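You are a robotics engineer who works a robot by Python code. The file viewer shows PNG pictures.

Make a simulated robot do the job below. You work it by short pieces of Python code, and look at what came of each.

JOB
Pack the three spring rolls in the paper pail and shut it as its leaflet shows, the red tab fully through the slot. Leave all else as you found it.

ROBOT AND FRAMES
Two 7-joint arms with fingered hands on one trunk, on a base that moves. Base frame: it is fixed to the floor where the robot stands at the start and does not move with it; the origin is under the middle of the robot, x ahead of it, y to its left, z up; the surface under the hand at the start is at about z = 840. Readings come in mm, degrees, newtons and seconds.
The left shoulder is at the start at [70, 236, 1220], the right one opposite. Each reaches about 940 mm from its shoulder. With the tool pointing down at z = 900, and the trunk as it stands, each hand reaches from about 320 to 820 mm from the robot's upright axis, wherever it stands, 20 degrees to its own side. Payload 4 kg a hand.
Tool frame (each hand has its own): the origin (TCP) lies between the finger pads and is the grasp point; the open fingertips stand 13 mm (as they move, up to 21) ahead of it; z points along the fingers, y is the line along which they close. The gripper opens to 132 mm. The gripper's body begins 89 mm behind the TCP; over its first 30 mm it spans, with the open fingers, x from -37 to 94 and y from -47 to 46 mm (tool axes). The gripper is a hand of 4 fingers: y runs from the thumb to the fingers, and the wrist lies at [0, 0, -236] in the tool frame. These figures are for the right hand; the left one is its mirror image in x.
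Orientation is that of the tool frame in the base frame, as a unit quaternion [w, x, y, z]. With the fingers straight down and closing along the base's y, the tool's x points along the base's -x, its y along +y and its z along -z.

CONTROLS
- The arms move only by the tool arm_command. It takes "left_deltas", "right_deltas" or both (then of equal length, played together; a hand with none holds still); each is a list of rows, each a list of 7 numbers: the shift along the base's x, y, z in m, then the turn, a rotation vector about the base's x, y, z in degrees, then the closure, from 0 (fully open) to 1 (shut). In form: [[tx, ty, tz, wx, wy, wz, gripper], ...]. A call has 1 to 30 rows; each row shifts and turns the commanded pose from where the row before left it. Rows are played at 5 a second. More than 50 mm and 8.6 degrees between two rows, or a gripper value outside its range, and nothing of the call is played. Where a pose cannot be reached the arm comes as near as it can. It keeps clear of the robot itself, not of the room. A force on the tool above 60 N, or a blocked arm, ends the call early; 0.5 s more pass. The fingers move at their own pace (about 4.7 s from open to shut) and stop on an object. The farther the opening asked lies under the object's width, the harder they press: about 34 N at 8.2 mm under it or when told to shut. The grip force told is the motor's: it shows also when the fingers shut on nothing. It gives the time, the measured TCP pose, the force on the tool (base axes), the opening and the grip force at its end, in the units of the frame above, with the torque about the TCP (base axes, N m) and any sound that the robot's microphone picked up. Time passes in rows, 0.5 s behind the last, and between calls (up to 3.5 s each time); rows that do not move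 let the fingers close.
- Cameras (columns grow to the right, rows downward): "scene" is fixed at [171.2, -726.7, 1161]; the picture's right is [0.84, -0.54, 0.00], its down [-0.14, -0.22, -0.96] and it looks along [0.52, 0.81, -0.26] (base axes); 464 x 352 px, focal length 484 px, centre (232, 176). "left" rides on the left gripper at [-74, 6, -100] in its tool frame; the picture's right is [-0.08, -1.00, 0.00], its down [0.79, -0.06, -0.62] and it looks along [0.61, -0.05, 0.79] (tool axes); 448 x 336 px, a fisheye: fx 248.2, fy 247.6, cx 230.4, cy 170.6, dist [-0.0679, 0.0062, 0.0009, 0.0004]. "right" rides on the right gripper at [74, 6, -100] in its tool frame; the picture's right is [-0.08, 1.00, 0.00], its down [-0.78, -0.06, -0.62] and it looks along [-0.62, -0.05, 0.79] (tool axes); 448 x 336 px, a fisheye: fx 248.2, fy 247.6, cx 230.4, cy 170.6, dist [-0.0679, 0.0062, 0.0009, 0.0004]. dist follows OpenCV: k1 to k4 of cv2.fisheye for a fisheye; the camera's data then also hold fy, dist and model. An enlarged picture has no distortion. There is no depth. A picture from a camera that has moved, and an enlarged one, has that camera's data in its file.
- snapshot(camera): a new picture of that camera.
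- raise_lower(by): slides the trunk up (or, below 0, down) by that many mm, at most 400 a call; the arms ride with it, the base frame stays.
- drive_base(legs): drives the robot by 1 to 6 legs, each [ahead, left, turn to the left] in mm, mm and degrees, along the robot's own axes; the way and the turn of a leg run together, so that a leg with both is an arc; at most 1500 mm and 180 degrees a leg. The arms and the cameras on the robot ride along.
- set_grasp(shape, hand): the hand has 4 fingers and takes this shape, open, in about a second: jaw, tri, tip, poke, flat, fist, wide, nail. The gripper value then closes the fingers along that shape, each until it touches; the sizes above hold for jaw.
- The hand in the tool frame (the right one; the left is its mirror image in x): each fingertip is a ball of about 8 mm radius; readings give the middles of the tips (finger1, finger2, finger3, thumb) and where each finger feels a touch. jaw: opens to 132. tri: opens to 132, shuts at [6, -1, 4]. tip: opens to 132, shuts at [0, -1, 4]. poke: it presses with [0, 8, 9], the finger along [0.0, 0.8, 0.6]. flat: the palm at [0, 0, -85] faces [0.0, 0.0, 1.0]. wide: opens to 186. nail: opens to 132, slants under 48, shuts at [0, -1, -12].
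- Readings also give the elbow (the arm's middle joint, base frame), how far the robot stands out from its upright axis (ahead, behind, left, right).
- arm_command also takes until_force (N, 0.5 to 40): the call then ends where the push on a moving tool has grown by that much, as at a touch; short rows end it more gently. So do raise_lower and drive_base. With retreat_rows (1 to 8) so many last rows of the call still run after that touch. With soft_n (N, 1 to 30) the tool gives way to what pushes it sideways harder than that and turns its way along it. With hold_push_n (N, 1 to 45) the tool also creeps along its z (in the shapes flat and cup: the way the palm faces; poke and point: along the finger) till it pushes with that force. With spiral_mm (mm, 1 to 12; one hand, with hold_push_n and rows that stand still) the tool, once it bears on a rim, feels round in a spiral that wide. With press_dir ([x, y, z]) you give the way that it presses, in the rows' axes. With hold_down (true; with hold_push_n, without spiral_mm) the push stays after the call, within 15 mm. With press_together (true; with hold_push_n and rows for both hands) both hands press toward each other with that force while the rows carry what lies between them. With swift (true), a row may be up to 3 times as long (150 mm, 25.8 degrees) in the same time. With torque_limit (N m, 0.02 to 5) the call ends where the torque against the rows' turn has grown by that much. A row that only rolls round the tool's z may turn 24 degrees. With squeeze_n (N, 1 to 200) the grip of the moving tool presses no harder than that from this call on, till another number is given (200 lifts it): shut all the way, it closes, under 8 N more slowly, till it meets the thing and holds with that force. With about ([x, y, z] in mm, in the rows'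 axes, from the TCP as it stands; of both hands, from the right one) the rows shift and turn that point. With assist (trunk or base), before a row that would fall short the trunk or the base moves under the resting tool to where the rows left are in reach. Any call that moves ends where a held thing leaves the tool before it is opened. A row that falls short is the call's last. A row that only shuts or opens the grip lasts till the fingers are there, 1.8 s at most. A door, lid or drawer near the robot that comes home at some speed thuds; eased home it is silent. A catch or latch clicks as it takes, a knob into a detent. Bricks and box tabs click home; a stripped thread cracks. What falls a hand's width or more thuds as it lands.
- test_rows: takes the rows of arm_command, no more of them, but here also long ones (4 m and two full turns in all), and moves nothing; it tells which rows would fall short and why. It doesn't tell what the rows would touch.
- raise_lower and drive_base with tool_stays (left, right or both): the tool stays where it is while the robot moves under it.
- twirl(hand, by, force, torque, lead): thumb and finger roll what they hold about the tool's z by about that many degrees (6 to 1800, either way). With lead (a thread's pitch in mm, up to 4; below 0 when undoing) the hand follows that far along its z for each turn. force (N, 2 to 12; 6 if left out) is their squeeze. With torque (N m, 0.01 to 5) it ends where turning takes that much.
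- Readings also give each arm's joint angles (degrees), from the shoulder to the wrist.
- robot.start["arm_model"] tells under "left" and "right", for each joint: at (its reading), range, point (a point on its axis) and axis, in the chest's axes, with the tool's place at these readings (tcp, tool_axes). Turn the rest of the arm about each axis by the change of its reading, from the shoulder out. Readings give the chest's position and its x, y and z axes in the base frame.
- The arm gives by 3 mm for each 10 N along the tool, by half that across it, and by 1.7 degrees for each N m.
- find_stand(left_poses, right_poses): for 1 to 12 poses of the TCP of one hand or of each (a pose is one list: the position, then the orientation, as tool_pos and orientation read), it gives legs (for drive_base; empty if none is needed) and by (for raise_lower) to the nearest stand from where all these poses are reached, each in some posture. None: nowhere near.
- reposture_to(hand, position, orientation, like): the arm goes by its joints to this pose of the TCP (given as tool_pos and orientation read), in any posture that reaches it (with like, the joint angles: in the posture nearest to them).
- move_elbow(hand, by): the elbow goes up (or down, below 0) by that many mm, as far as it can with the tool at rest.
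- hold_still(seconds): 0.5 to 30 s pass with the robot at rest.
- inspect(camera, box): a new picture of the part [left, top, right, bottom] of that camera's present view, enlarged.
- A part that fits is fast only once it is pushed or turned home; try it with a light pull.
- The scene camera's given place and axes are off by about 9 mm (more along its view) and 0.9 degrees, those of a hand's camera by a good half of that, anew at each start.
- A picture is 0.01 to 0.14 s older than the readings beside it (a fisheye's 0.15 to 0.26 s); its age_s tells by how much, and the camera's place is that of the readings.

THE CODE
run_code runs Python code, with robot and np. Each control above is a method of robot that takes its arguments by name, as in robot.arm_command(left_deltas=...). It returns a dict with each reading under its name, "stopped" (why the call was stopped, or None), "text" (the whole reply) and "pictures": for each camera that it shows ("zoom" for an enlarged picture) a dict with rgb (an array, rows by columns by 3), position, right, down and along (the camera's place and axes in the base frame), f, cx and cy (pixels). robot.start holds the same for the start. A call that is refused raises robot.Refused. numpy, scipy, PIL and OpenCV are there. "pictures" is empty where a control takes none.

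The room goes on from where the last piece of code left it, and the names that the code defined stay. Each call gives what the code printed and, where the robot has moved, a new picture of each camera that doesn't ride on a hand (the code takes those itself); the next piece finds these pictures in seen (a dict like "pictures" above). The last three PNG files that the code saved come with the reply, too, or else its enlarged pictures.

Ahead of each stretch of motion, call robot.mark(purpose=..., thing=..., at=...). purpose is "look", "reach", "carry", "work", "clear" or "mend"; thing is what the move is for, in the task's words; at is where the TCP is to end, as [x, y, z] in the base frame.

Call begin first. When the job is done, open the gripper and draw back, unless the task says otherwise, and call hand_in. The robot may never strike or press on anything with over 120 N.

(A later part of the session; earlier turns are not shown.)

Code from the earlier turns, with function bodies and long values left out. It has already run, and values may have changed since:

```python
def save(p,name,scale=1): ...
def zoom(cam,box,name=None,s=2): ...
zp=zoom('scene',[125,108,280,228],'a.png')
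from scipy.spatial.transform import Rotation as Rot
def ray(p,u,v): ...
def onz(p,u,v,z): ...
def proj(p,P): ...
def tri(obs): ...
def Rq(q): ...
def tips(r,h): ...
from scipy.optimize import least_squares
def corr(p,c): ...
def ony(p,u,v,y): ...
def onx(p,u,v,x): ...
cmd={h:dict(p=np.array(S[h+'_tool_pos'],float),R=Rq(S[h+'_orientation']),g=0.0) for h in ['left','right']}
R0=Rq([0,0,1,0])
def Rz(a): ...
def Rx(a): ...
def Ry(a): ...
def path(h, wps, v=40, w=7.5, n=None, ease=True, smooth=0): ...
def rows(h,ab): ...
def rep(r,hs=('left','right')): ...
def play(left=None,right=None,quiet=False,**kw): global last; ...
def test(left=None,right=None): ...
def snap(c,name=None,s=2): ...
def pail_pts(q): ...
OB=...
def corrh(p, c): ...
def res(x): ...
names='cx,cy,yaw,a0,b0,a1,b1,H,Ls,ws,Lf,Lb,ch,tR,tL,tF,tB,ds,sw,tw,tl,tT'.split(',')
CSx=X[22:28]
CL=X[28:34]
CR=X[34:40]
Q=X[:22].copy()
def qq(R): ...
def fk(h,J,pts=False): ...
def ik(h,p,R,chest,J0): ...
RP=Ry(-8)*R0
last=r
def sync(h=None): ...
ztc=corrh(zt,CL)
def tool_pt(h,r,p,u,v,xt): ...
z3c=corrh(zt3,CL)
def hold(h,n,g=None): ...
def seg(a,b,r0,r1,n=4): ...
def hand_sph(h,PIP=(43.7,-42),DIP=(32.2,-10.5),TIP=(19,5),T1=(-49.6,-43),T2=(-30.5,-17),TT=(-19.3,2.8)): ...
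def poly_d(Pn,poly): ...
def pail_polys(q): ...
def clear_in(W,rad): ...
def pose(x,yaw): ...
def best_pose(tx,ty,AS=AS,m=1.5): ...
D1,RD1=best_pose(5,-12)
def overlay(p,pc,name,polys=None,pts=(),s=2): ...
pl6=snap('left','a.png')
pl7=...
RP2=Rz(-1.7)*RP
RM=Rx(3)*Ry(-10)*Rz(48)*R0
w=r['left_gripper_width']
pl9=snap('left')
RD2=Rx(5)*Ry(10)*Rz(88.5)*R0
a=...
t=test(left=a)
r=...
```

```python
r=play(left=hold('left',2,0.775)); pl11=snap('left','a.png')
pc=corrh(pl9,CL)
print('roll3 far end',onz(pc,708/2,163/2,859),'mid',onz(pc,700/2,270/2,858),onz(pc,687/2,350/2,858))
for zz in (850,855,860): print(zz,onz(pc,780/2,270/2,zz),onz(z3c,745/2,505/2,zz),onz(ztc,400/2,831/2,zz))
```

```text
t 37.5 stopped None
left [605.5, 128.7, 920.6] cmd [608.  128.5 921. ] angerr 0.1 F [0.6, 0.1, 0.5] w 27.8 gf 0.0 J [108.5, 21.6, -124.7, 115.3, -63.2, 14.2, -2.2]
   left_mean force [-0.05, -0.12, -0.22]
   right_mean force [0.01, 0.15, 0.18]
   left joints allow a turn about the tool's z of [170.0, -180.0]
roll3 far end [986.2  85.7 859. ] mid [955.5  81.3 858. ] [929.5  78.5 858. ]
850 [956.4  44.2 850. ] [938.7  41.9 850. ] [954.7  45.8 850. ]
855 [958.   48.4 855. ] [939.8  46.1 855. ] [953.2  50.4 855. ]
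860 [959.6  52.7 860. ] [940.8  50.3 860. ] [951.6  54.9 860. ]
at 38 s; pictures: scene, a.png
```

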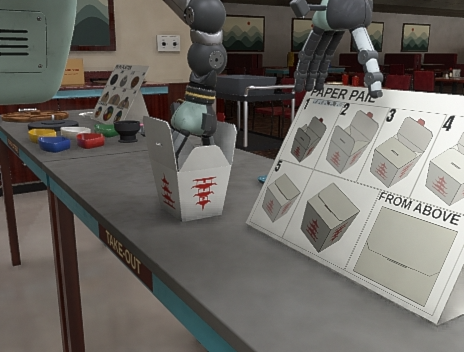

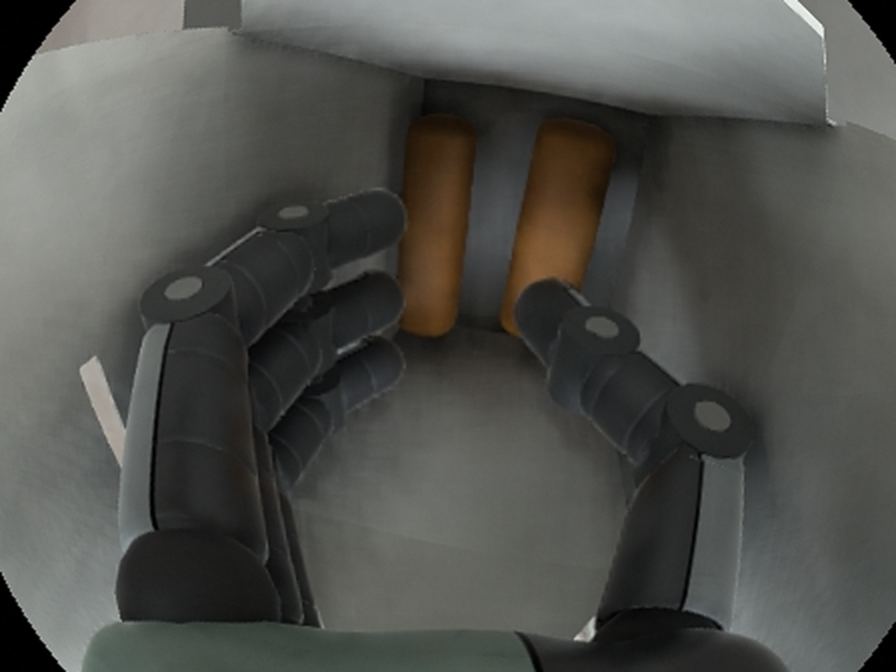

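```python
RP3=Rz(7)*Ry(-11)*R0
cmd['left']['g']=0.775
a=path('left',[([608,128.5,1000],RD2,0.775),([612,129,1070],RD2,0.775),([660,130,1092],Rx(5)*Ry(8)*Rz(86)*R0,0.76),([810,115,1070],Rx(0)*Ry(-4)*Rz(50)*R0,0.7),([928,84,940],RP3,0.7),([941,80,865.5],RP3,0.7)],smooth=0.8)
t=test(left=a)
J,e1,e2=ik('left',np.array([941,80,865.5]),RP3,np.array(last['chest position']),np.array([89.3,1.7,-132.3,36.4,-54.2,26.4,-134.7]));print(J,e1,np.array(fk('left',J,True)[2])+last['chest position'])
if t.startswith('every'):
    robot.mark(purpose='reach',thing='third spring roll',at=[941,80,865])
    r=play(left=a); pl12=snap('left','a.png'); z=zoom('scene',[115,70,300,230]); overlay(z,corr(z,CSx),'c.png')
```

```text
every row is in reach
left fingertips at the last pose, as now bent (base frame): [[959.0, 106.0, 866.0], [937.0, 104.0, 862.0], [915.0, 101.0, 856.0], [942.0, 57.0, 863.0]]
[  85.7   -9.2 -135.    25.7  -55.3   27.7 -123.2] 0.0021106575211521134 [[ 272.1  161.2 1290.5]
 [ 272.1  234.4 1290.6]
 [ 374.7  217.7 1283.1]
 [ 609.   156.9 1243.9]
 [ 855.7   49.4 1159.9]
 [ 896.2   74.5 1097.6]
 [ 906.6   75.8 1043.6]]
t 41.9 stopped None
left [938.8, 78.8, 868.0] cmd [941.   80.  865.5] angerr 0.3 F [-0.1, 0.6, 2.4] w 39.1 gf 0.1 J [88.7, -5.5, -131.0, 33.9, -55.9, 22.8, -121.9]
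   left_touch [None, None, None, [6.1, -31.1, 13.6]]
   left joints allow a turn about the tool's z of [60.0, -310.0]
at 42 s; pictures: scene, a.png, c.png
```

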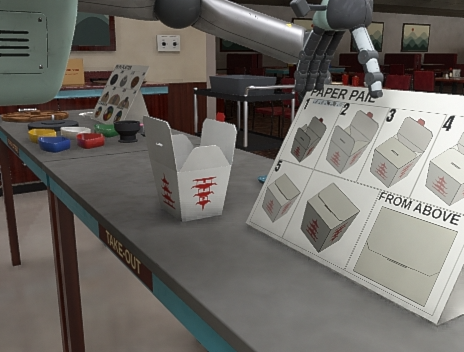

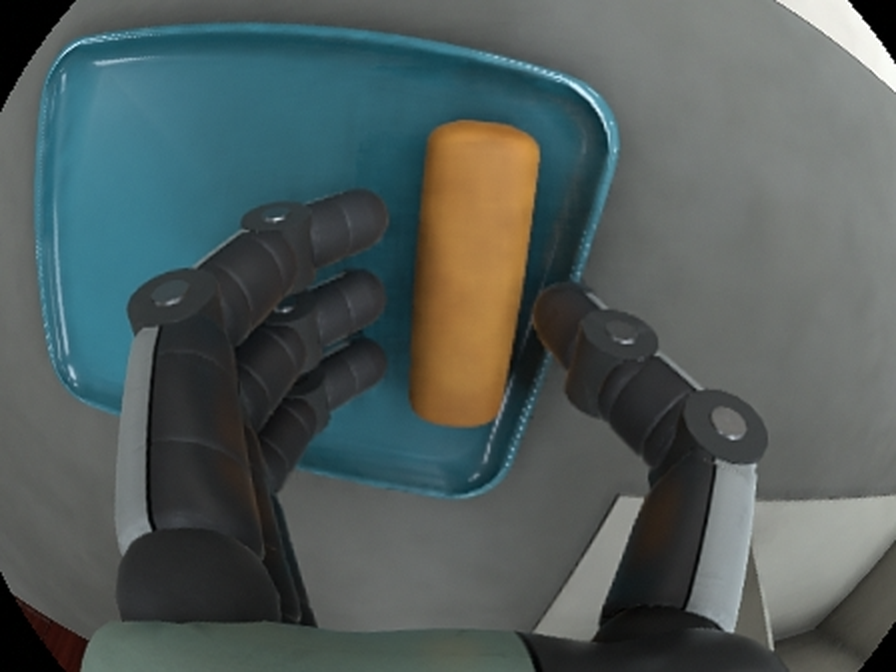

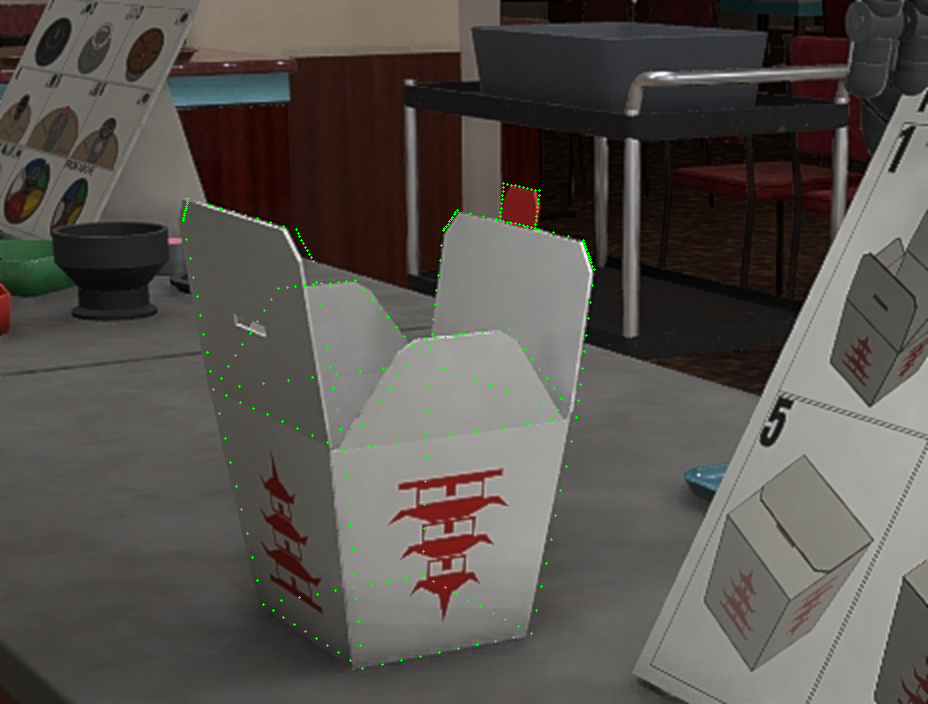

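```python
p0=cmd['left']['p']
a=[(p0+[1,2,0],RP3,0.76),(p0+[2,2.5,-1],RP3,0.78),(p0+[2,2.5,-1],RP3,1.0),(p0+[2,2.5,-1],RP3,1.0)]
r=play(left=a,squeeze_n=6); w=r['left_gripper_width']; snap('left','b.png')
ok=18<w<32 and all(t is not None for t in r['left_touch'])
print(ok)
if ok:
    RD3=Rx(7)*Rz(88)*R0
    a=path('left',[([936,90,930],RP3,1),([810,125,1075],Rx(3)*Ry(-5)*Rz(50)*R0,1),([662,127,1092],Rx(7)*Rz(86)*R0,1),([618,126,1070],RD3,1),([615,126,1025],RD3,1),([615,126,922],RD3,1)],smooth=0.8)
    t=test(left=a)
    if t.startswith('every'):
        robot.mark(purpose='carry',thing='third spring roll into the pail',at=[614,126,922])
        r=play(left=a); pl13=snap('left','a.png'); z=zoom('scene',[115,70,300,230]); overlay(z,corr(z,CSx),'c.png')
```

```text
t 44.6 stopped None
left [940.4, 83.9, 866.5] cmd [943.   82.5 864.5] angerr 0.4 F [-0.3, 0.0, -0.4] w 23.4 gf 5.6 J [88.5, -5.3, -131.3, 33.4, -55.6, 23.1, -122.2]
   left_mean force [-0.25, -0.14, -0.02]
   left_touch [[-23.1, 7.8, 6.0], [-0.2, 7.6, 4.6], [23.4, 8.2, 5.2], [-0.6, -16.9, 2.7]]
   right_mean force [0.06, -0.05, 0.19]
   left joints allow a turn about the tool's z of [60.0, -310.0]
True
every row is in reach
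left fingertips at the last pose, as now bent (base frame): [[598.0, 151.0, 921.0], [598.0, 128.0, 918.0], [597.0, 105.0, 915.0], [637.0, 126.0, 920.0]]
t 49.7 stopped None
left [613.7, 128.3, 922.6] cmd [615. 126. 922.] angerr 0.4 F [-0.1, 0.1, -0.9] w 23.2 gf 6.4 J [109.1, 20.4, -123.9, 121.4, -65.1, 2.4, 3.9]
   left_touch [[-23.3, 8.4, 5.7], [-0.2, 8.4, 4.6], [23.2, 8.0, 5.4], [-0.3, -17.1, 2.7]]
   left joints allow a turn about the tool's z of [180.0, -170.0]
at 50 s; pictures: scene, b.png, a.png, c.png
```

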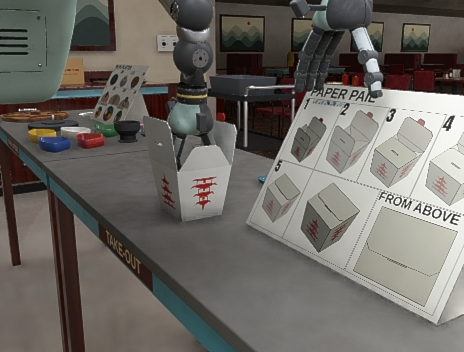

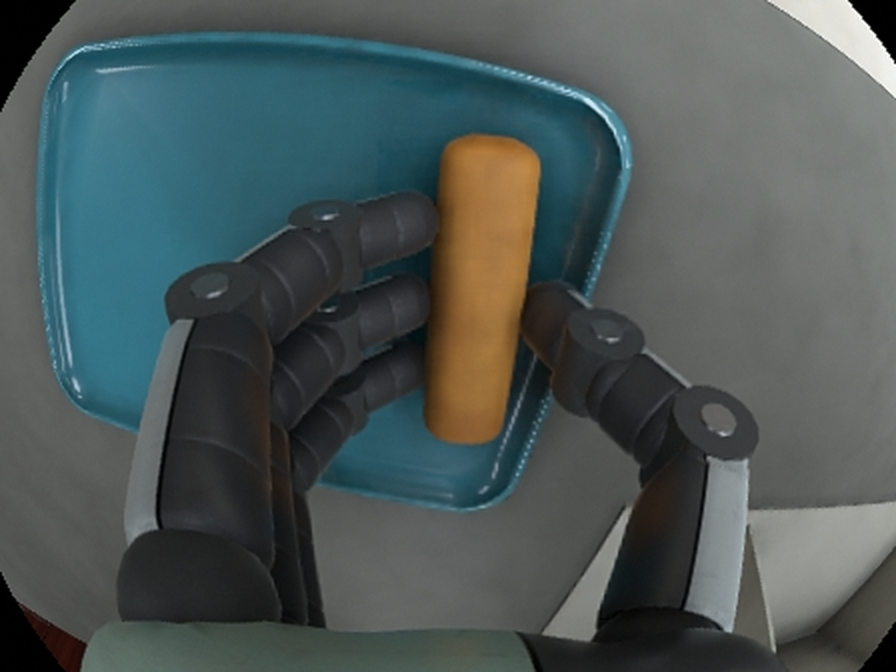

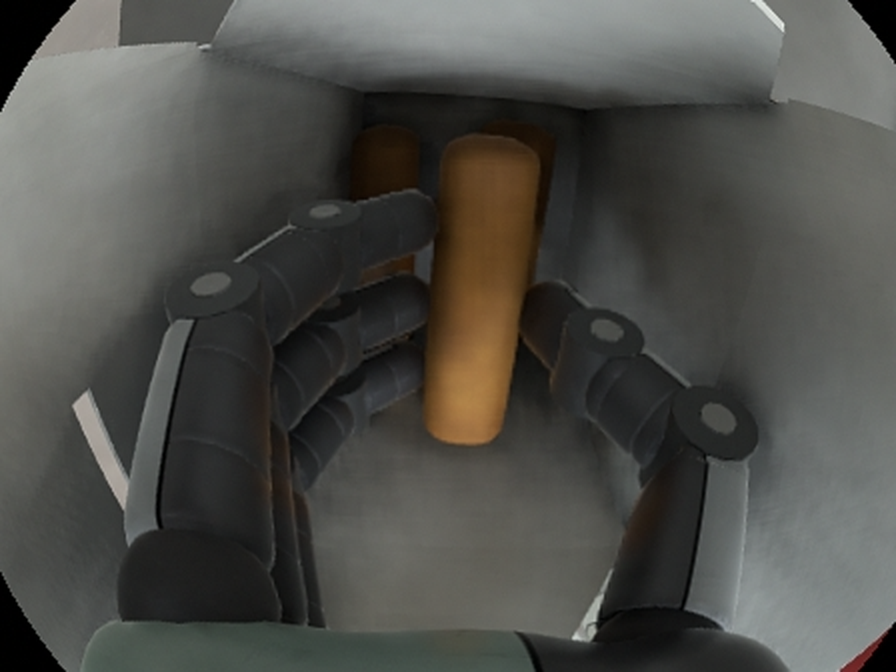

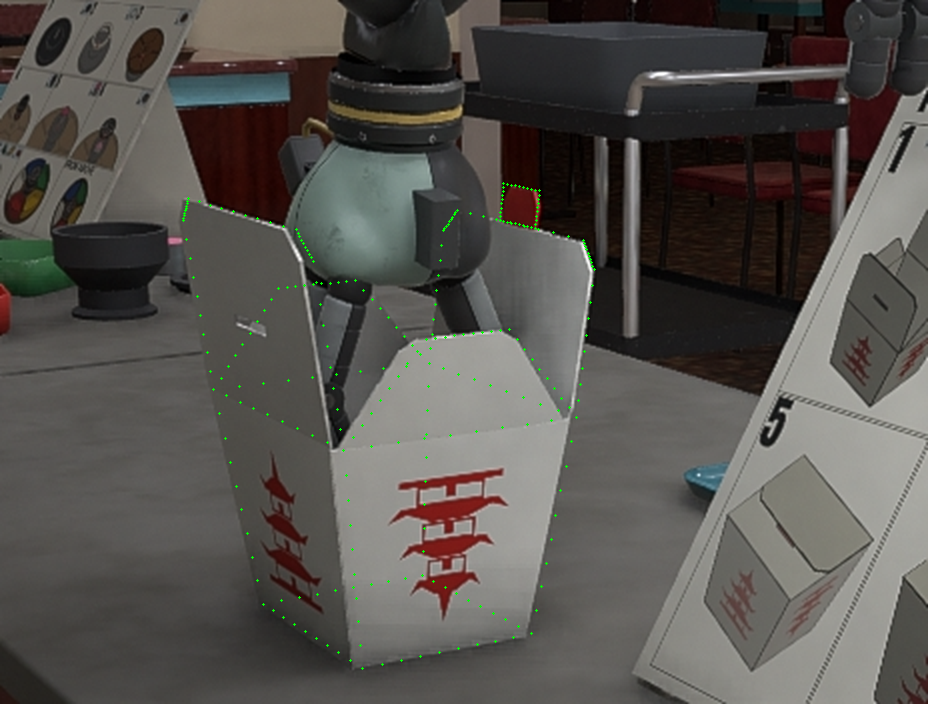

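```python
r=play(left=hold('left',2,0.775)); pl14=snap('left','a.png'); zs4=zoom('scene',[125,105,285,228],'b.png'); print(r['left_fingertips'])
```

```text
t 50.8 stopped None
left [613.4, 128.3, 922.6] cmd [615. 126. 922.] angerr 0.4 F [-0.7, -0.4, -1.1] w 28.1 gf 0.1 J [109.1, 20.4, -123.9, 121.4, -65.1, 2.4, 3.9]
   left_mean force [-0.15, 0.07, -0.26]
   left_touch [None, None, None, [0.2, -64.2, -42.8]]
   right_mean force [-0.17, -0.19, -0.04]
   left joints allow a turn about the tool's z of [180.0, -170.0]
[[-23.0, 18.2, 6.1], [0.1, 17.2, 5.5], [23.4, 18.6, 6.0], [-0.2, -27.3, 3.6]]
at 51 s; pictures: scene, a.png, b.png
```

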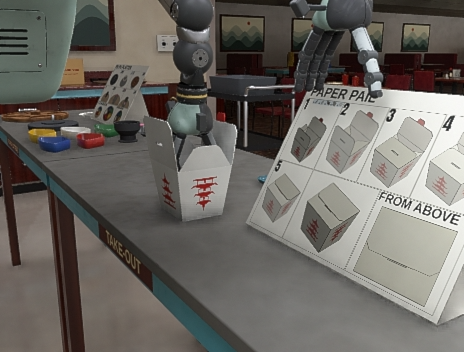

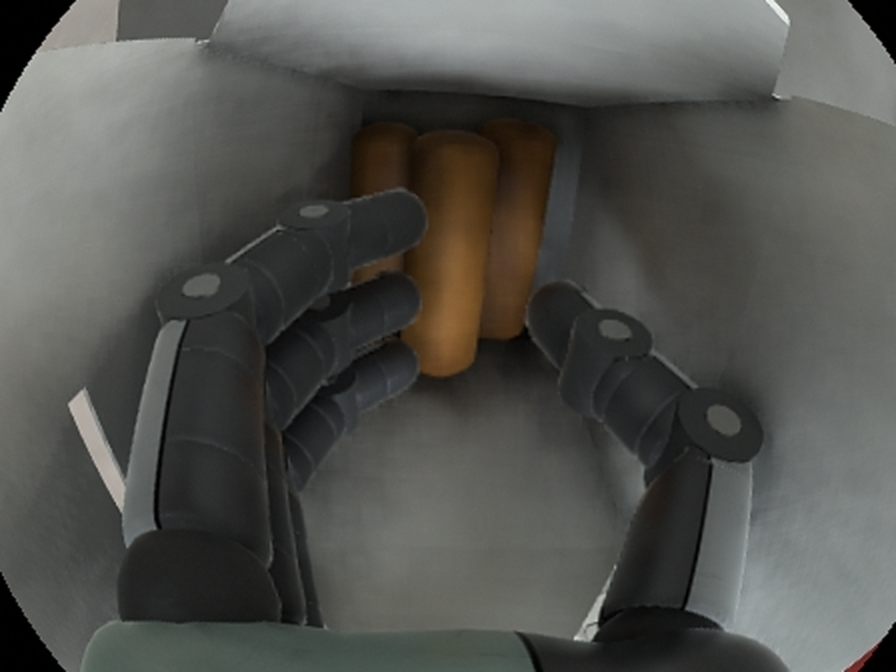

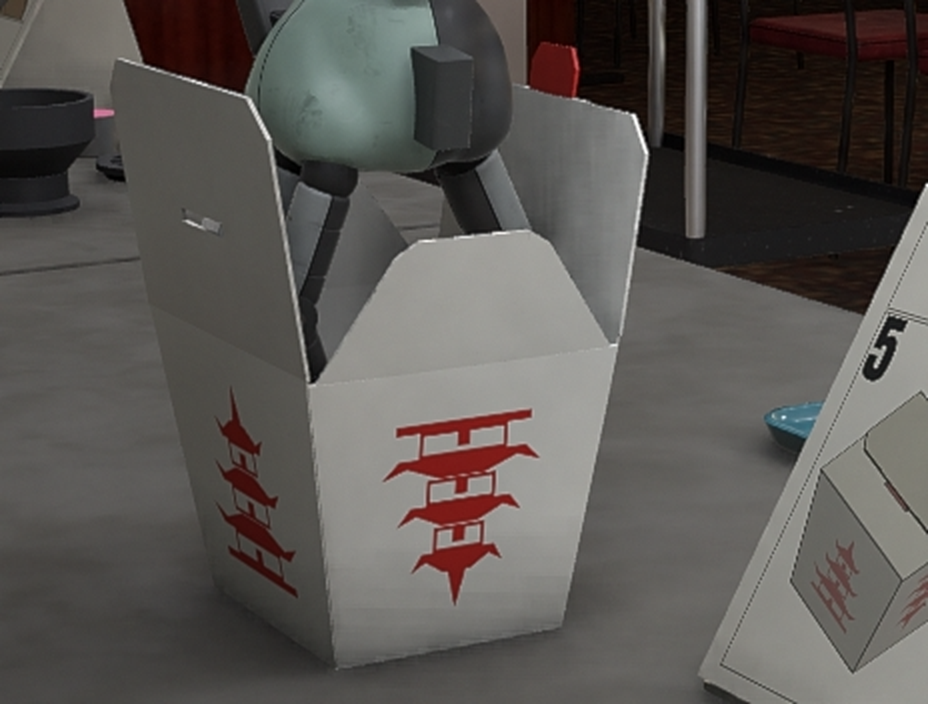

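```python
def refit(obs,free,Qi=None,pr=None):
    Qi=Q.copy() if Qi is None else Qi.copy();idx=[names.index(n) for n in free]
    def rs(x):
        q=Qi.copy();q[idx]=x;P=pail_pts(q)
        return np.concatenate([(proj(pc,P[k])*2-uv)/2 for pc,d in obs for k,uv in d.items()]+[(x-Qi[idx])*0.002])
    f=least_squares(rs,Qi[idx],loss='soft_l1');q=Qi.copy();q[idx]=f.x;print(dict(zip(free,f.x.round(1).tolist())),'res',f.fun[:-len(idx)]);return q
Q0=Q.copy()
qa=refit([(corr(zp,CSx),OB[1][2])],['cx','cy','yaw'])
qb=refit([(corr(zs4,CSx),dict(footFL=(216,584),footFR=(336,669),footBR=(563,627),rimFR=(308,386),rimBR=(618,345),sideFR=(418,242),sideBR=(528,230),bigFL=(118,59),bigFR=(250,96)))],['cx','cy','yaw','tF'])
qc=refit([(corrh(pl14,CL),dict(rimFL=(198,42),rimBL=(786,99)))],['cx','cy','yaw'])
qd=refit([(corrh(pl6,CL),dict(rimFL=(113,62),rimBL=(783,106)))],['cx','cy','yaw'])
```

```text
{'cx': 618.5, 'cy': 131.0, 'yaw': -0.2} res [ 0.6  0.8  0.1  0.  -1.2  0.2  0.5  0.4  0.  -0.3  0.4  0.4  0.6  0.4
 -0.6  0.2 -0.5 -0.2  0.2 -0.3 -1.8  0.4 -0.5  0.7  1.6 -0.8  1.2 -1.
 -0.9 -1.3]
{'cx': 616.6, 'cy': 129.9, 'yaw': -1.9, 'tF': 8.5} res [-0.1  0.3  0.1  0.3 -1.2 -0.   0.6 -0.1  0.  -0.3 -0.2 -0.1  0.4 -0.2
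  0.6 -1.  -0.5  1. ]
{'cx': 618.0, 'cy': 129.6, 'yaw': -1.8} res [-0.4 -0.   0.5  0.1]
{'cx': 621.5, 'cy': 131.2, 'yaw': -0.2} res [-0.6 -0.   4.4  0.1]
at 51 s; pictures: none, as the robot has not moved
```

```python
Q[:3]=[617.5,129.7,-1.9];PP=pail_polys(Q)
def W(x,y,z): return np.array([Q[0],Q[1],0])+Rz(Q[2]).apply([x,y,z])
def RW(R): return Rz(Q[2])*R
ch=np.array(last['chest position'])
for h,J in (('left',np.array(last['left_joint angles'])),('right',np.array([116.9,-13.1,-115.4,81.,-62.3,30.8,5.7]))):
    for th in (0,-20,-40,-60,-75,-90):
        J,e1,e2=ik(h,np.array([698,130,1030]),Ry(th)*Rz(90)*R0,ch,J);print(h,th,J,round(e1,1),round(e2,1),(fk(h,J,True)[2][3]+ch))
RS_=RW(Ry(8)*R0)
aL=path('left',[([614,127,1000],RD3,0.8),([617,140,1045],RD3,0.8),([640,250,1075],RW(Rz(90)*R0),0.8),([680,340,1075],RW(Rz(90)*R0),0.8)],smooth=0.8)
aR=hold('right',5)+path('right',[([680,-40,1100],RW(Ry(4)*R0),0.03),([620,70,1070],RS_,0.05),(W(0,0,1035),RS_,0.06)],smooth=0.8)
print(len(aL),len(aR));t=test(aL,aR)
```

```text
left 0 [ 119.    26.9 -119.7  109.4  -66.7   19.2  -10.3] 0.0 0.0 [ 561.4  366.7 1434.6]
left -20 [ 121.    30.  -119.8  126.5  -64.7   -6.     2.7] 0.0 0.0 [ 549.8  383.4 1440.9]
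left -40 [ 119.8   23.6 -124.   138.3  -69.8  -34.    21.3] 0.0 0.0 [ 566.2  348.6 1440.4]
left -60 [ 122.2  -19.4 -147.   142.1  -84.   -52.    82.2] 0.5 0.2 [ 558.7  102.2 1441.3]
left -75 [ 124.3  -23.  -147.   139.6  -84.   -48.7   84. ] 23.7 11.7 [ 545.7   82.1 1446.3]
left -90 [ 125.6  -23.  -147.   137.3  -84.   -48.2   82.8] 47.1 23.7 [ 541.9   82.1 1452.8]
right 0 [ 116.6  -14.2 -117.1   77.3  -62.    32.5    3.3] 0.0 0.0 [ 573.6 -125.  1426.6]
right -20 [ 121.   -14.4 -115.3   93.9  -61.4    9.    18.1] 0.0 0.0 [ 561.3 -123.6 1450.1]
right -40 [ 124.4  -22.5 -117.4  103.2  -66.4  -10.5   34.7] 0.0 0.0 [ 536.3  -78.7 1455.1]
right -60 [ 113.2  -23.  -116.3  107.   -84.   -34.4   44.1] 12.7 6.1 [ 561.4  -75.7 1400.9]
right -75 [ 111.9  -23.  -121.6  108.8  -84.   -46.4   46.8] 31.8 15.0 [ 565.4  -77.  1391.9]
right -90 [ 106.4  -23.  -127.7  105.2  -84.   -61.9   44.7] 55.2 23.3 [ 575.3  -78.7 1360.8]
11 16
every row is in reach
left fingertips at the last pose, as now bent (base frame): [[660.0, 364.0, 1070.0], [659.0, 341.0, 1071.0], [659.0, 318.0, 1069.0], [704.0, 340.0, 1073.0]]
right fingertips at the last pose, as now bent (base frame): [[594.0, 205.0, 1035.0], [616.0, 204.0, 1032.0], [639.0, 203.0, 1029.0], [612.0, 55.0, 1033.0]]
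at 51 s; pictures: scene
```

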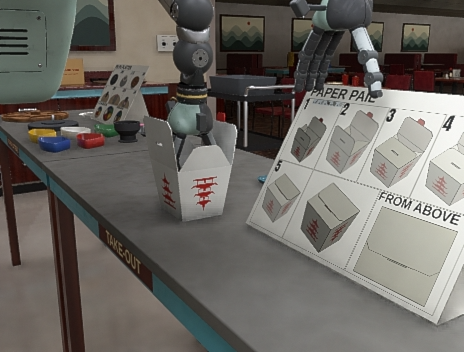

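```python
robot.mark(purpose='reach',thing='side flaps of the pail',at=W(0,0,1035).round().tolist())
r=robot.set_grasp(shape='wide',hand='right'); print(r['right_fingertips'],r['right_gripper_width'])
r=play(aL,aR); print(r['right_fingertips'])
pl15=snap('left');overlay(pl15,corrh(pl15,CL),'a.png',pts=tips(last,'right'))
pr15=snap('right');overlay(pr15,corrh(pr15,CR),'b.png',pts=tips(last,'right'))
z=zoom('scene',[115,20,330,230]); overlay(z,corr(z,CSx),'c.png',pts=tips(last,'right'))
```

```text
[[23.6, 100.3, -11.9], [0.1, 100.9, -12.5], [-23.4, 101.5, -11.6], [0.0, -101.5, -14.7]] 183.3
t 56.1 stopped None
left [674.6, 339.9, 1074.8] cmd [ 680.  340. 1075.] angerr 0.2 F [-0.2, 0.2, 0.2] w 25.8 gf 0.1 J [134.6, 55.4, -130.7, 113.9, -78.7, 20.7, -40.0]
right [614.5, 127.2, 1036.6] cmd [ 617.5  129.7 1035. ] angerr 0.4 F [-0.1, 0.1, 0.6] w 170.5 gf 0.1 J [115.8, -9.2, -108.5, 90.1, -64.9, 32.7, 102.8]
   left joints allow a turn about the tool's z of [130.0, -210.0]
   right joints allow a turn about the tool's z of [70.0, -140.0]
[[23.8, 94.7, -8.2], [0.1, 93.6, -8.2], [-22.7, 93.9, -7.9], [-0.2, -97.3, -11.4]]
at 56 s; pictures: scene, a.png, b.png, c.png
```

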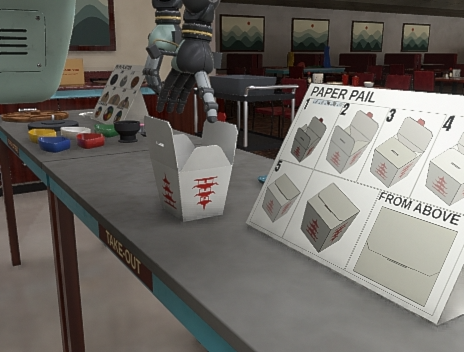

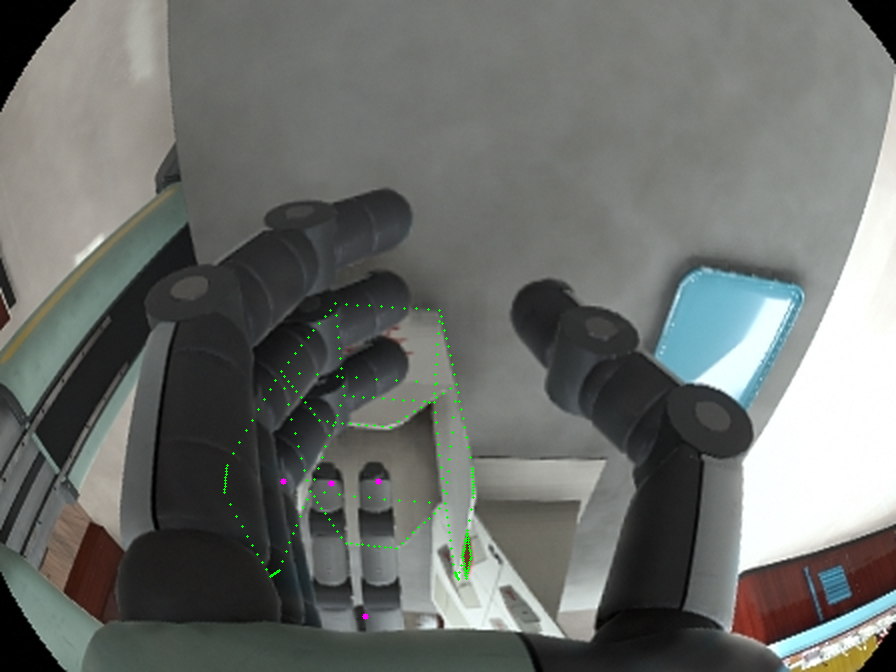

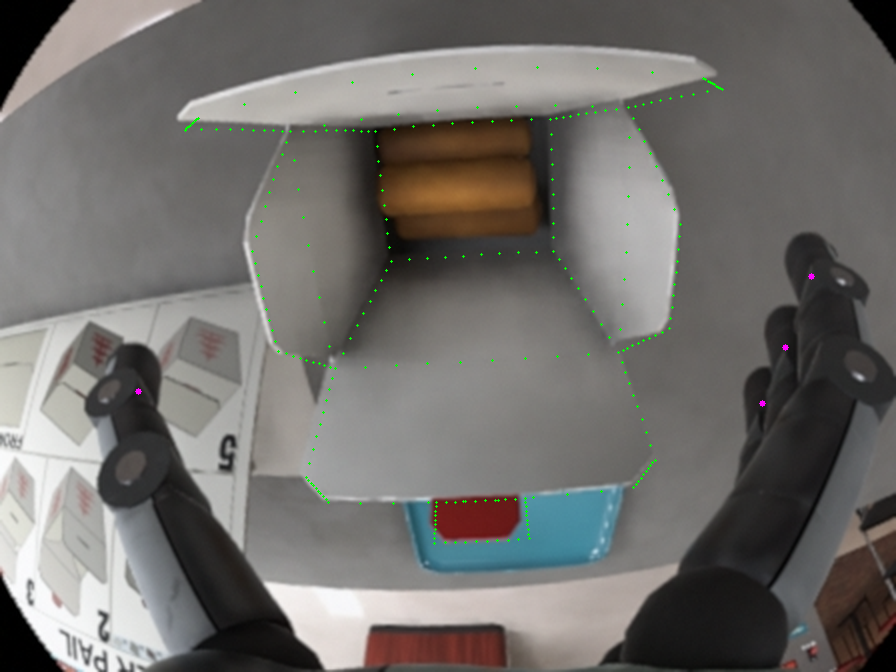

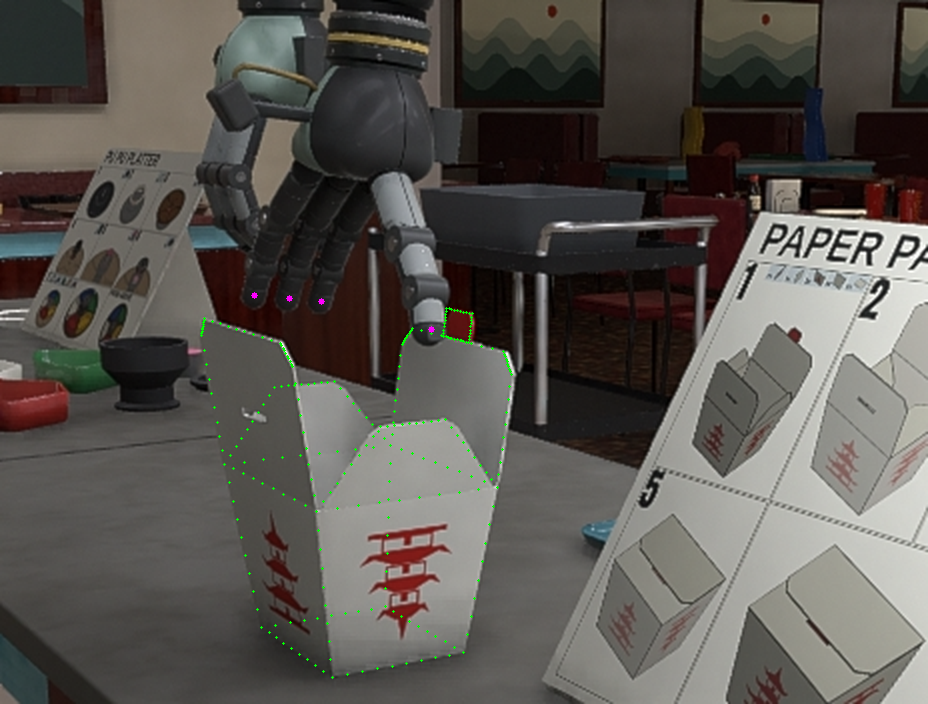

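```python
zr15=zoom('right',[85,15,365,280]); r15=last
sync('right')
def RSs(a): return RW(Rx(a)*Ry(8)*R0)
a=path('right',[(W(-1,1,977),RSs(1.5),0.13)],v=25)
for g in np.linspace(0.17,0.715,13):
    z_=np.interp(g,[0.17,0.44,0.55,0.62,0.715],[977,981,979,975,965]);a.append((W(-1,0.5,z_),RSs(np.interp(g,[0.17,0.715],[1.5,4])),g))
a.append((W(-1,0,961),RSs(4),0.715))
t=test(right=a)
if t.startswith('every'):
    robot.mark(purpose='work',thing='fold the side flaps in',at=W(-1,0,944).round().tolist())
    r=play(right=a,squeeze_n=8); print(r['right_fingertips'],tips(r,'right'))
    pr16=snap('right');overlay(pr16,corrh(pr16,CR),'b.png')
    z=zoom('scene',[125,70,305,225]); overlay(z,corr(z,CSx),'c.png')
```

```text
every row is in reach
right fingertips at the last pose, as now bent (base frame): [[598.0, 226.0, 979.0], [621.0, 226.0, 976.0], [644.0, 225.0, 973.0], [615.0, 35.0, 965.0]]
t 61.4 stopped None
right [618.5, 132.0, 963.3] cmd [616.5 129.7 961. ] angerr 0.6 F [0.6, 0.1, 5.3] w 125.0 gf 8.7 J [107.5, -8.9, -113.1, 89.8, -58.8, 24.3, 102.5]
   right_touch [[23.3, 59.6, 8.0], [-0.2, 61.5, 7.1], [-23.5, 60.8, 6.8], [-1.4, -70.0, 13.5]]
   right joints allow a turn about the tool's z of [80.0, -140.0]
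[[22.9, 68.2, 6.8], [0.3, 68.2, 5.8], [-22.7, 68.0, 6.2], [-0.5, -68.6, 5.3]] [[597.1 201.  963.9]
 [619.6 200.4 961.7]
 [642.3 199.7 958.1]
 [616.   63.9 953.9]]
at 62 s; pictures: scene, b.png, c.png
```

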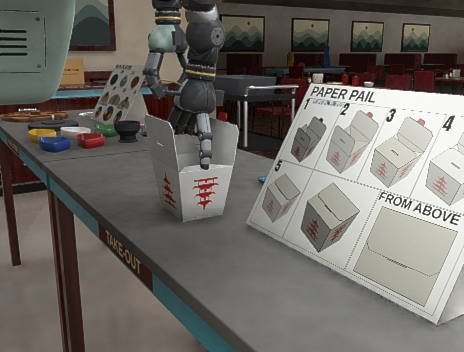

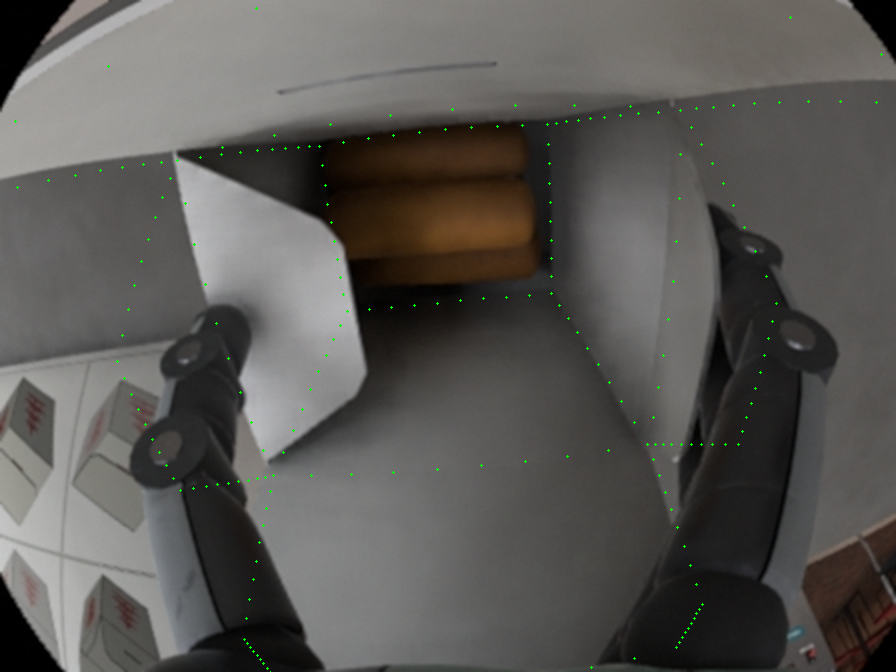

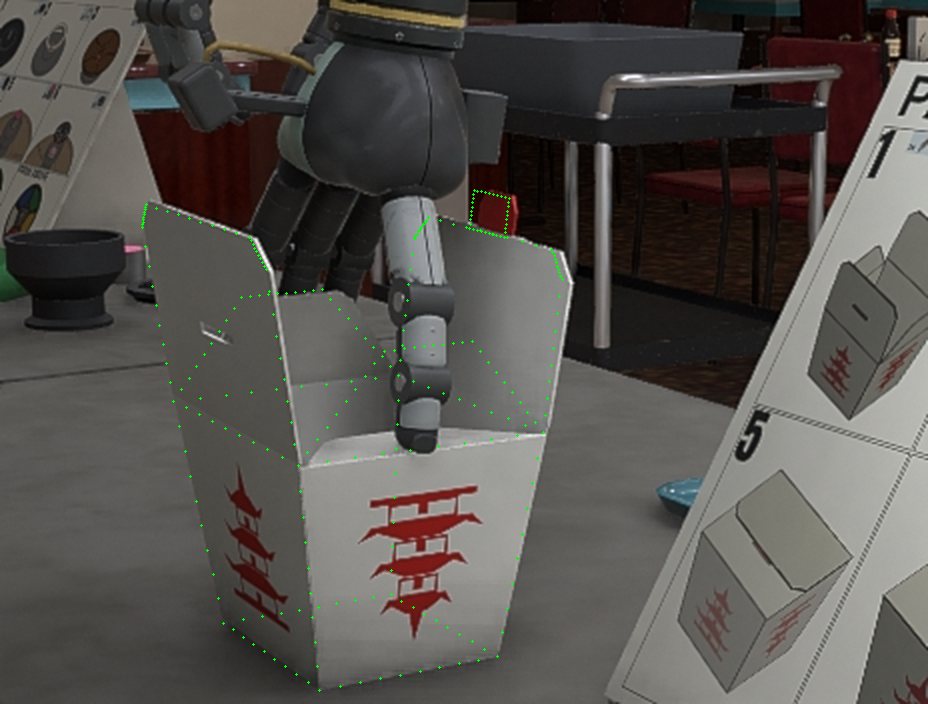

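```python
ft=np.array(last['right_fingertips'])
def tcp_for(P,R,tip): return np.array(P)-R.apply(tip)
g=0.32;cmd['right']['g']=g
wp=[(cmd['right']['p']+[0,-1,6],None,g)]
off=np.array([2.,2,0])
for y,z_,ro in [(58,976,3),(46,972,2),(37,962,1),(34,952,0),(34,940,0)]:
    wp.append((tcp_for(W(0,y,z_),RSs(ro),ft[1])-off,RSs(ro),g))
a=path('right',wp,v=7);print(len(a))
r=play(right=a); print(r['right_fingertips'],tips(r,'right'))
pr17=snap('right');overlay(pr17,corrh(pr17,CR),'b.png')
z=zoom('scene',[125,70,305,225]); overlay(z,corr(z,CSx),'c.png')
```

```text
12
t 64.5 stopped None
right [616.1, 93.1, 948.8] cmd [615.5  93.5 945.7] angerr 1.6 F [-0.1, -2.2, 11.9] w 127.3 gf 0.1 J [107.7, -8.1, -115.9, 91.7, -60.8, 24.8, 102.3]
   right_touch [None, [-1.5, 40.7, -58.6], None, [-3.2, -83.9, 7.7]]
   right joints allow a turn about the tool's z of [80.0, -150.0]
[[22.7, 67.4, 5.8], [0.3, 68.2, 5.8], [-22.7, 68.0, 6.2], [0.4, -76.9, 2.8]] [[595.4 161.2 944.4]
 [617.6 161.1 941.3]
 [640.3 160.  937.7]
 [612.4  16.2 948.1]]
at 64 s; pictures: scene, b.png, c.png
```

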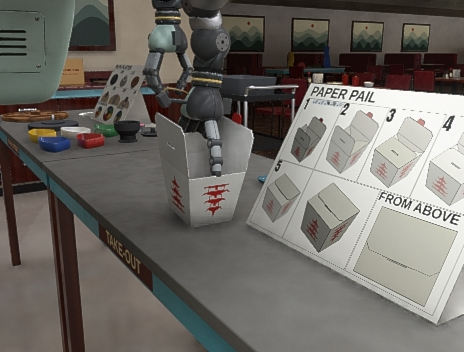

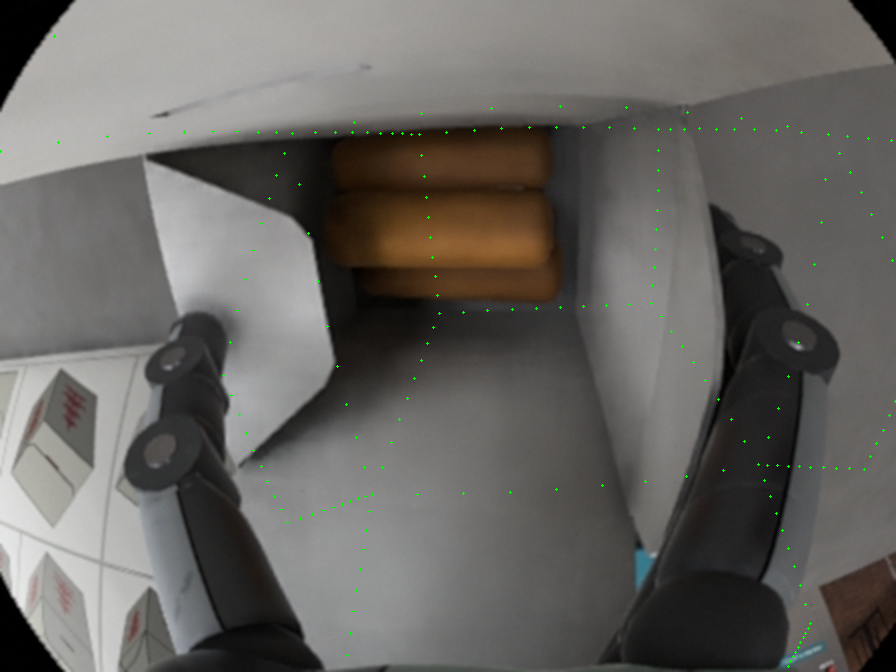

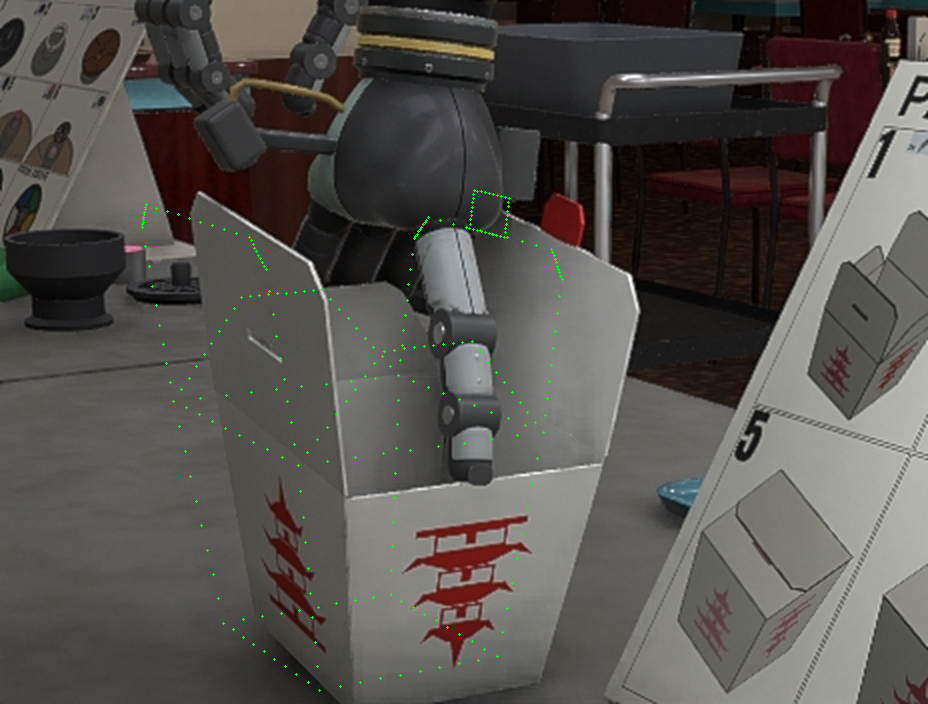

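```python
p0=cmd['right']['p'].copy();R_=cmd['right']['R']
robot.mark(purpose='mend',thing='set the leaning pail back on its foot',at=(p0+[0,17,9]).round().tolist())
a=[(p0+d,R_,0.32) for d in ([0,0.5,1.5],[0,3,3.5],[0,6,5],[0,9,6],[0,12,7],[0,15,8],[0,17,9])]
r=play(right=a); print(r['right_fingertips'],tips(r,'right'))
pr18=snap('right','b.png'); pl18=snap('left','a.png')
zs18=zoom('scene',[135,85,325,235],'c.png')
```

```text
t 66.4 stopped None
right [614.0, 110.7, 956.4] cmd [615.5 110.5 954.7] angerr 1.3 F [-0.1, -1.1, 4.1] w 126.5 gf 0.0 J [108.1, -10.1, -114.8, 89.5, -61.4, 26.0, 102.3]
   right_touch [[23.0, 63.6, 8.1], [0.1, 62.6, 8.0], [-22.8, 62.7, 5.6], [0.0, -73.8, 12.7]]
   right joints allow a turn about the tool's z of [80.0, -130.0]
[[22.9, 69.7, 4.7], [-0.5, 68.4, 6.6], [-22.8, 69.9, 6.1], [1.0, -68.3, 6.1]] [[593.1 181.1 953.4]
 [615.9 178.9 948.3]
 [638.1 179.6 945.6]
 [609.8  42.4 952. ]]
at 66 s; pictures: scene, b.png, a.png, c.png
```

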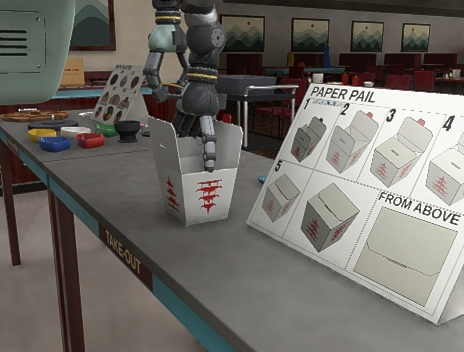

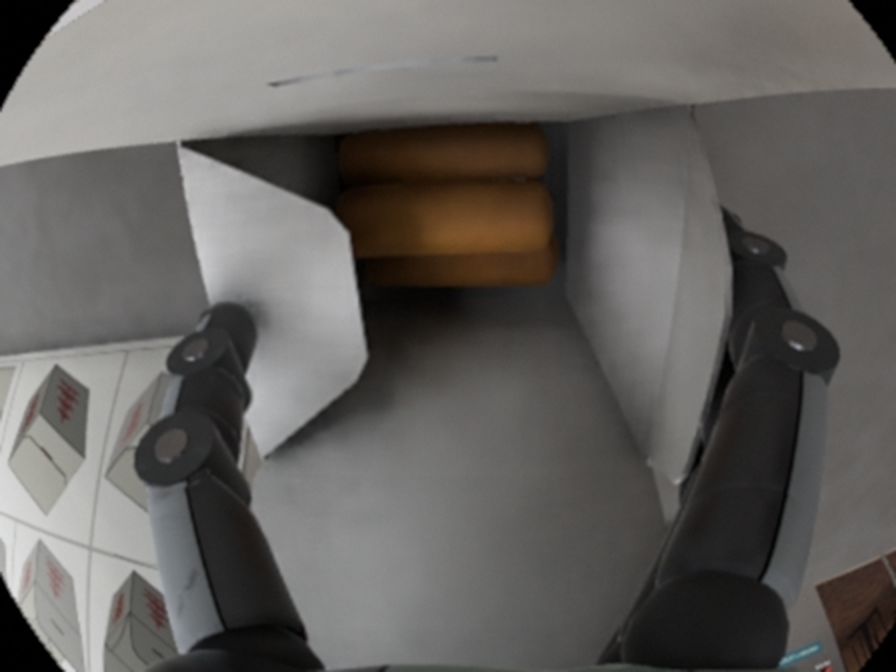

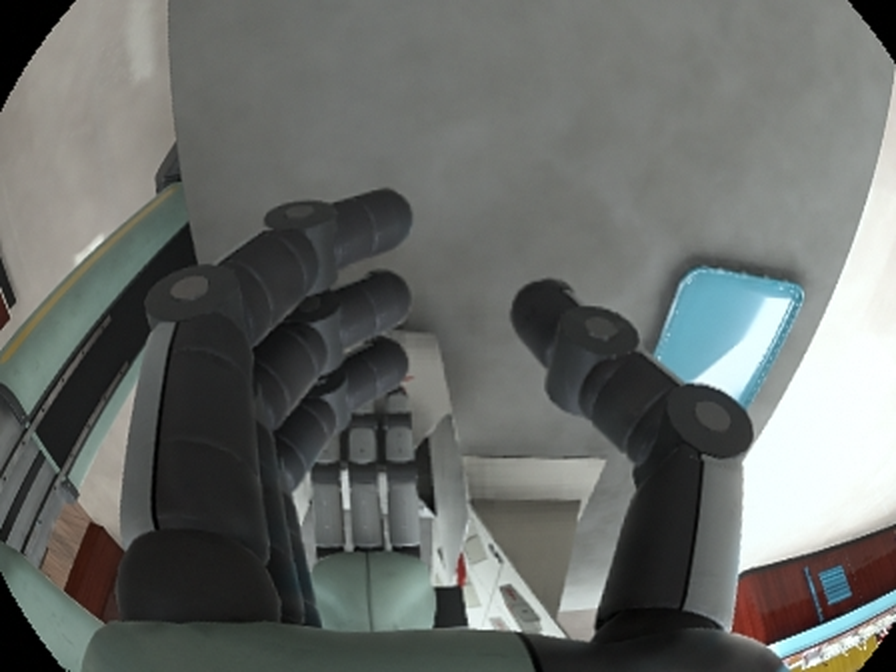

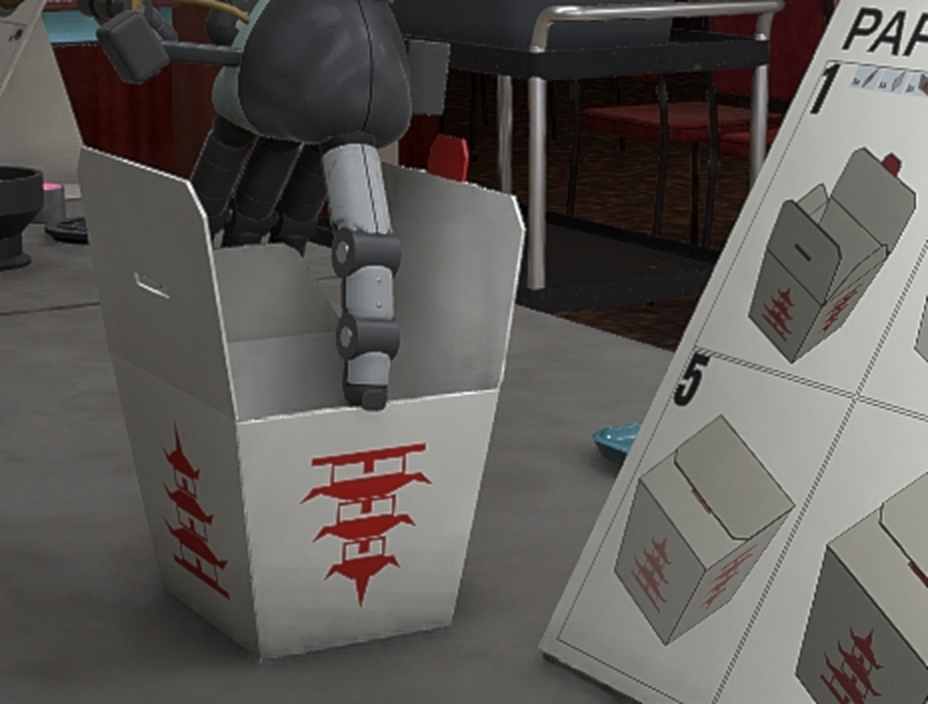

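```python
za=zoom('scene',[175,140,245,193],'a.png')
zb=zoom('right',[60,120,160,220],'b.png')
d=dict(footFL=(166,594),footFR=(260,660),footBR=(451,627),rimFR=(238,423),rimBR=(501,388),bigFL=(84,147),bigFR=(190,180),big2FR=(205,216),bigBR=(513,194))
pc=corr(zs18,CSx);q_=Q.copy();q_[:3]=0;P=pail_pts(q_)
def rs(x): return np.concatenate([(proj(pc,Rot.from_rotvec(np.radians(x[3:6])).apply(P[k]-[0,-54,840])+[x[0],x[1]-54,840])*2-uv)/2 for k,uv in d.items()])
f=least_squares(rs,[617,110,0,0,0,-2],loss='soft_l1');print(f.x,f.fun)
```

```text
[611.6 104.4  -5.   -0.5   0.3  -3.4] [-0.4 -2.3  0.9  0.5  0.3  0.1  0.5 -0.4 -0.3  0.9  0.6  0.4 -0.8  0.4
  0.2 -0.6 -1.2  0.9]
at 66 s; pictures: a.png, b.png
```

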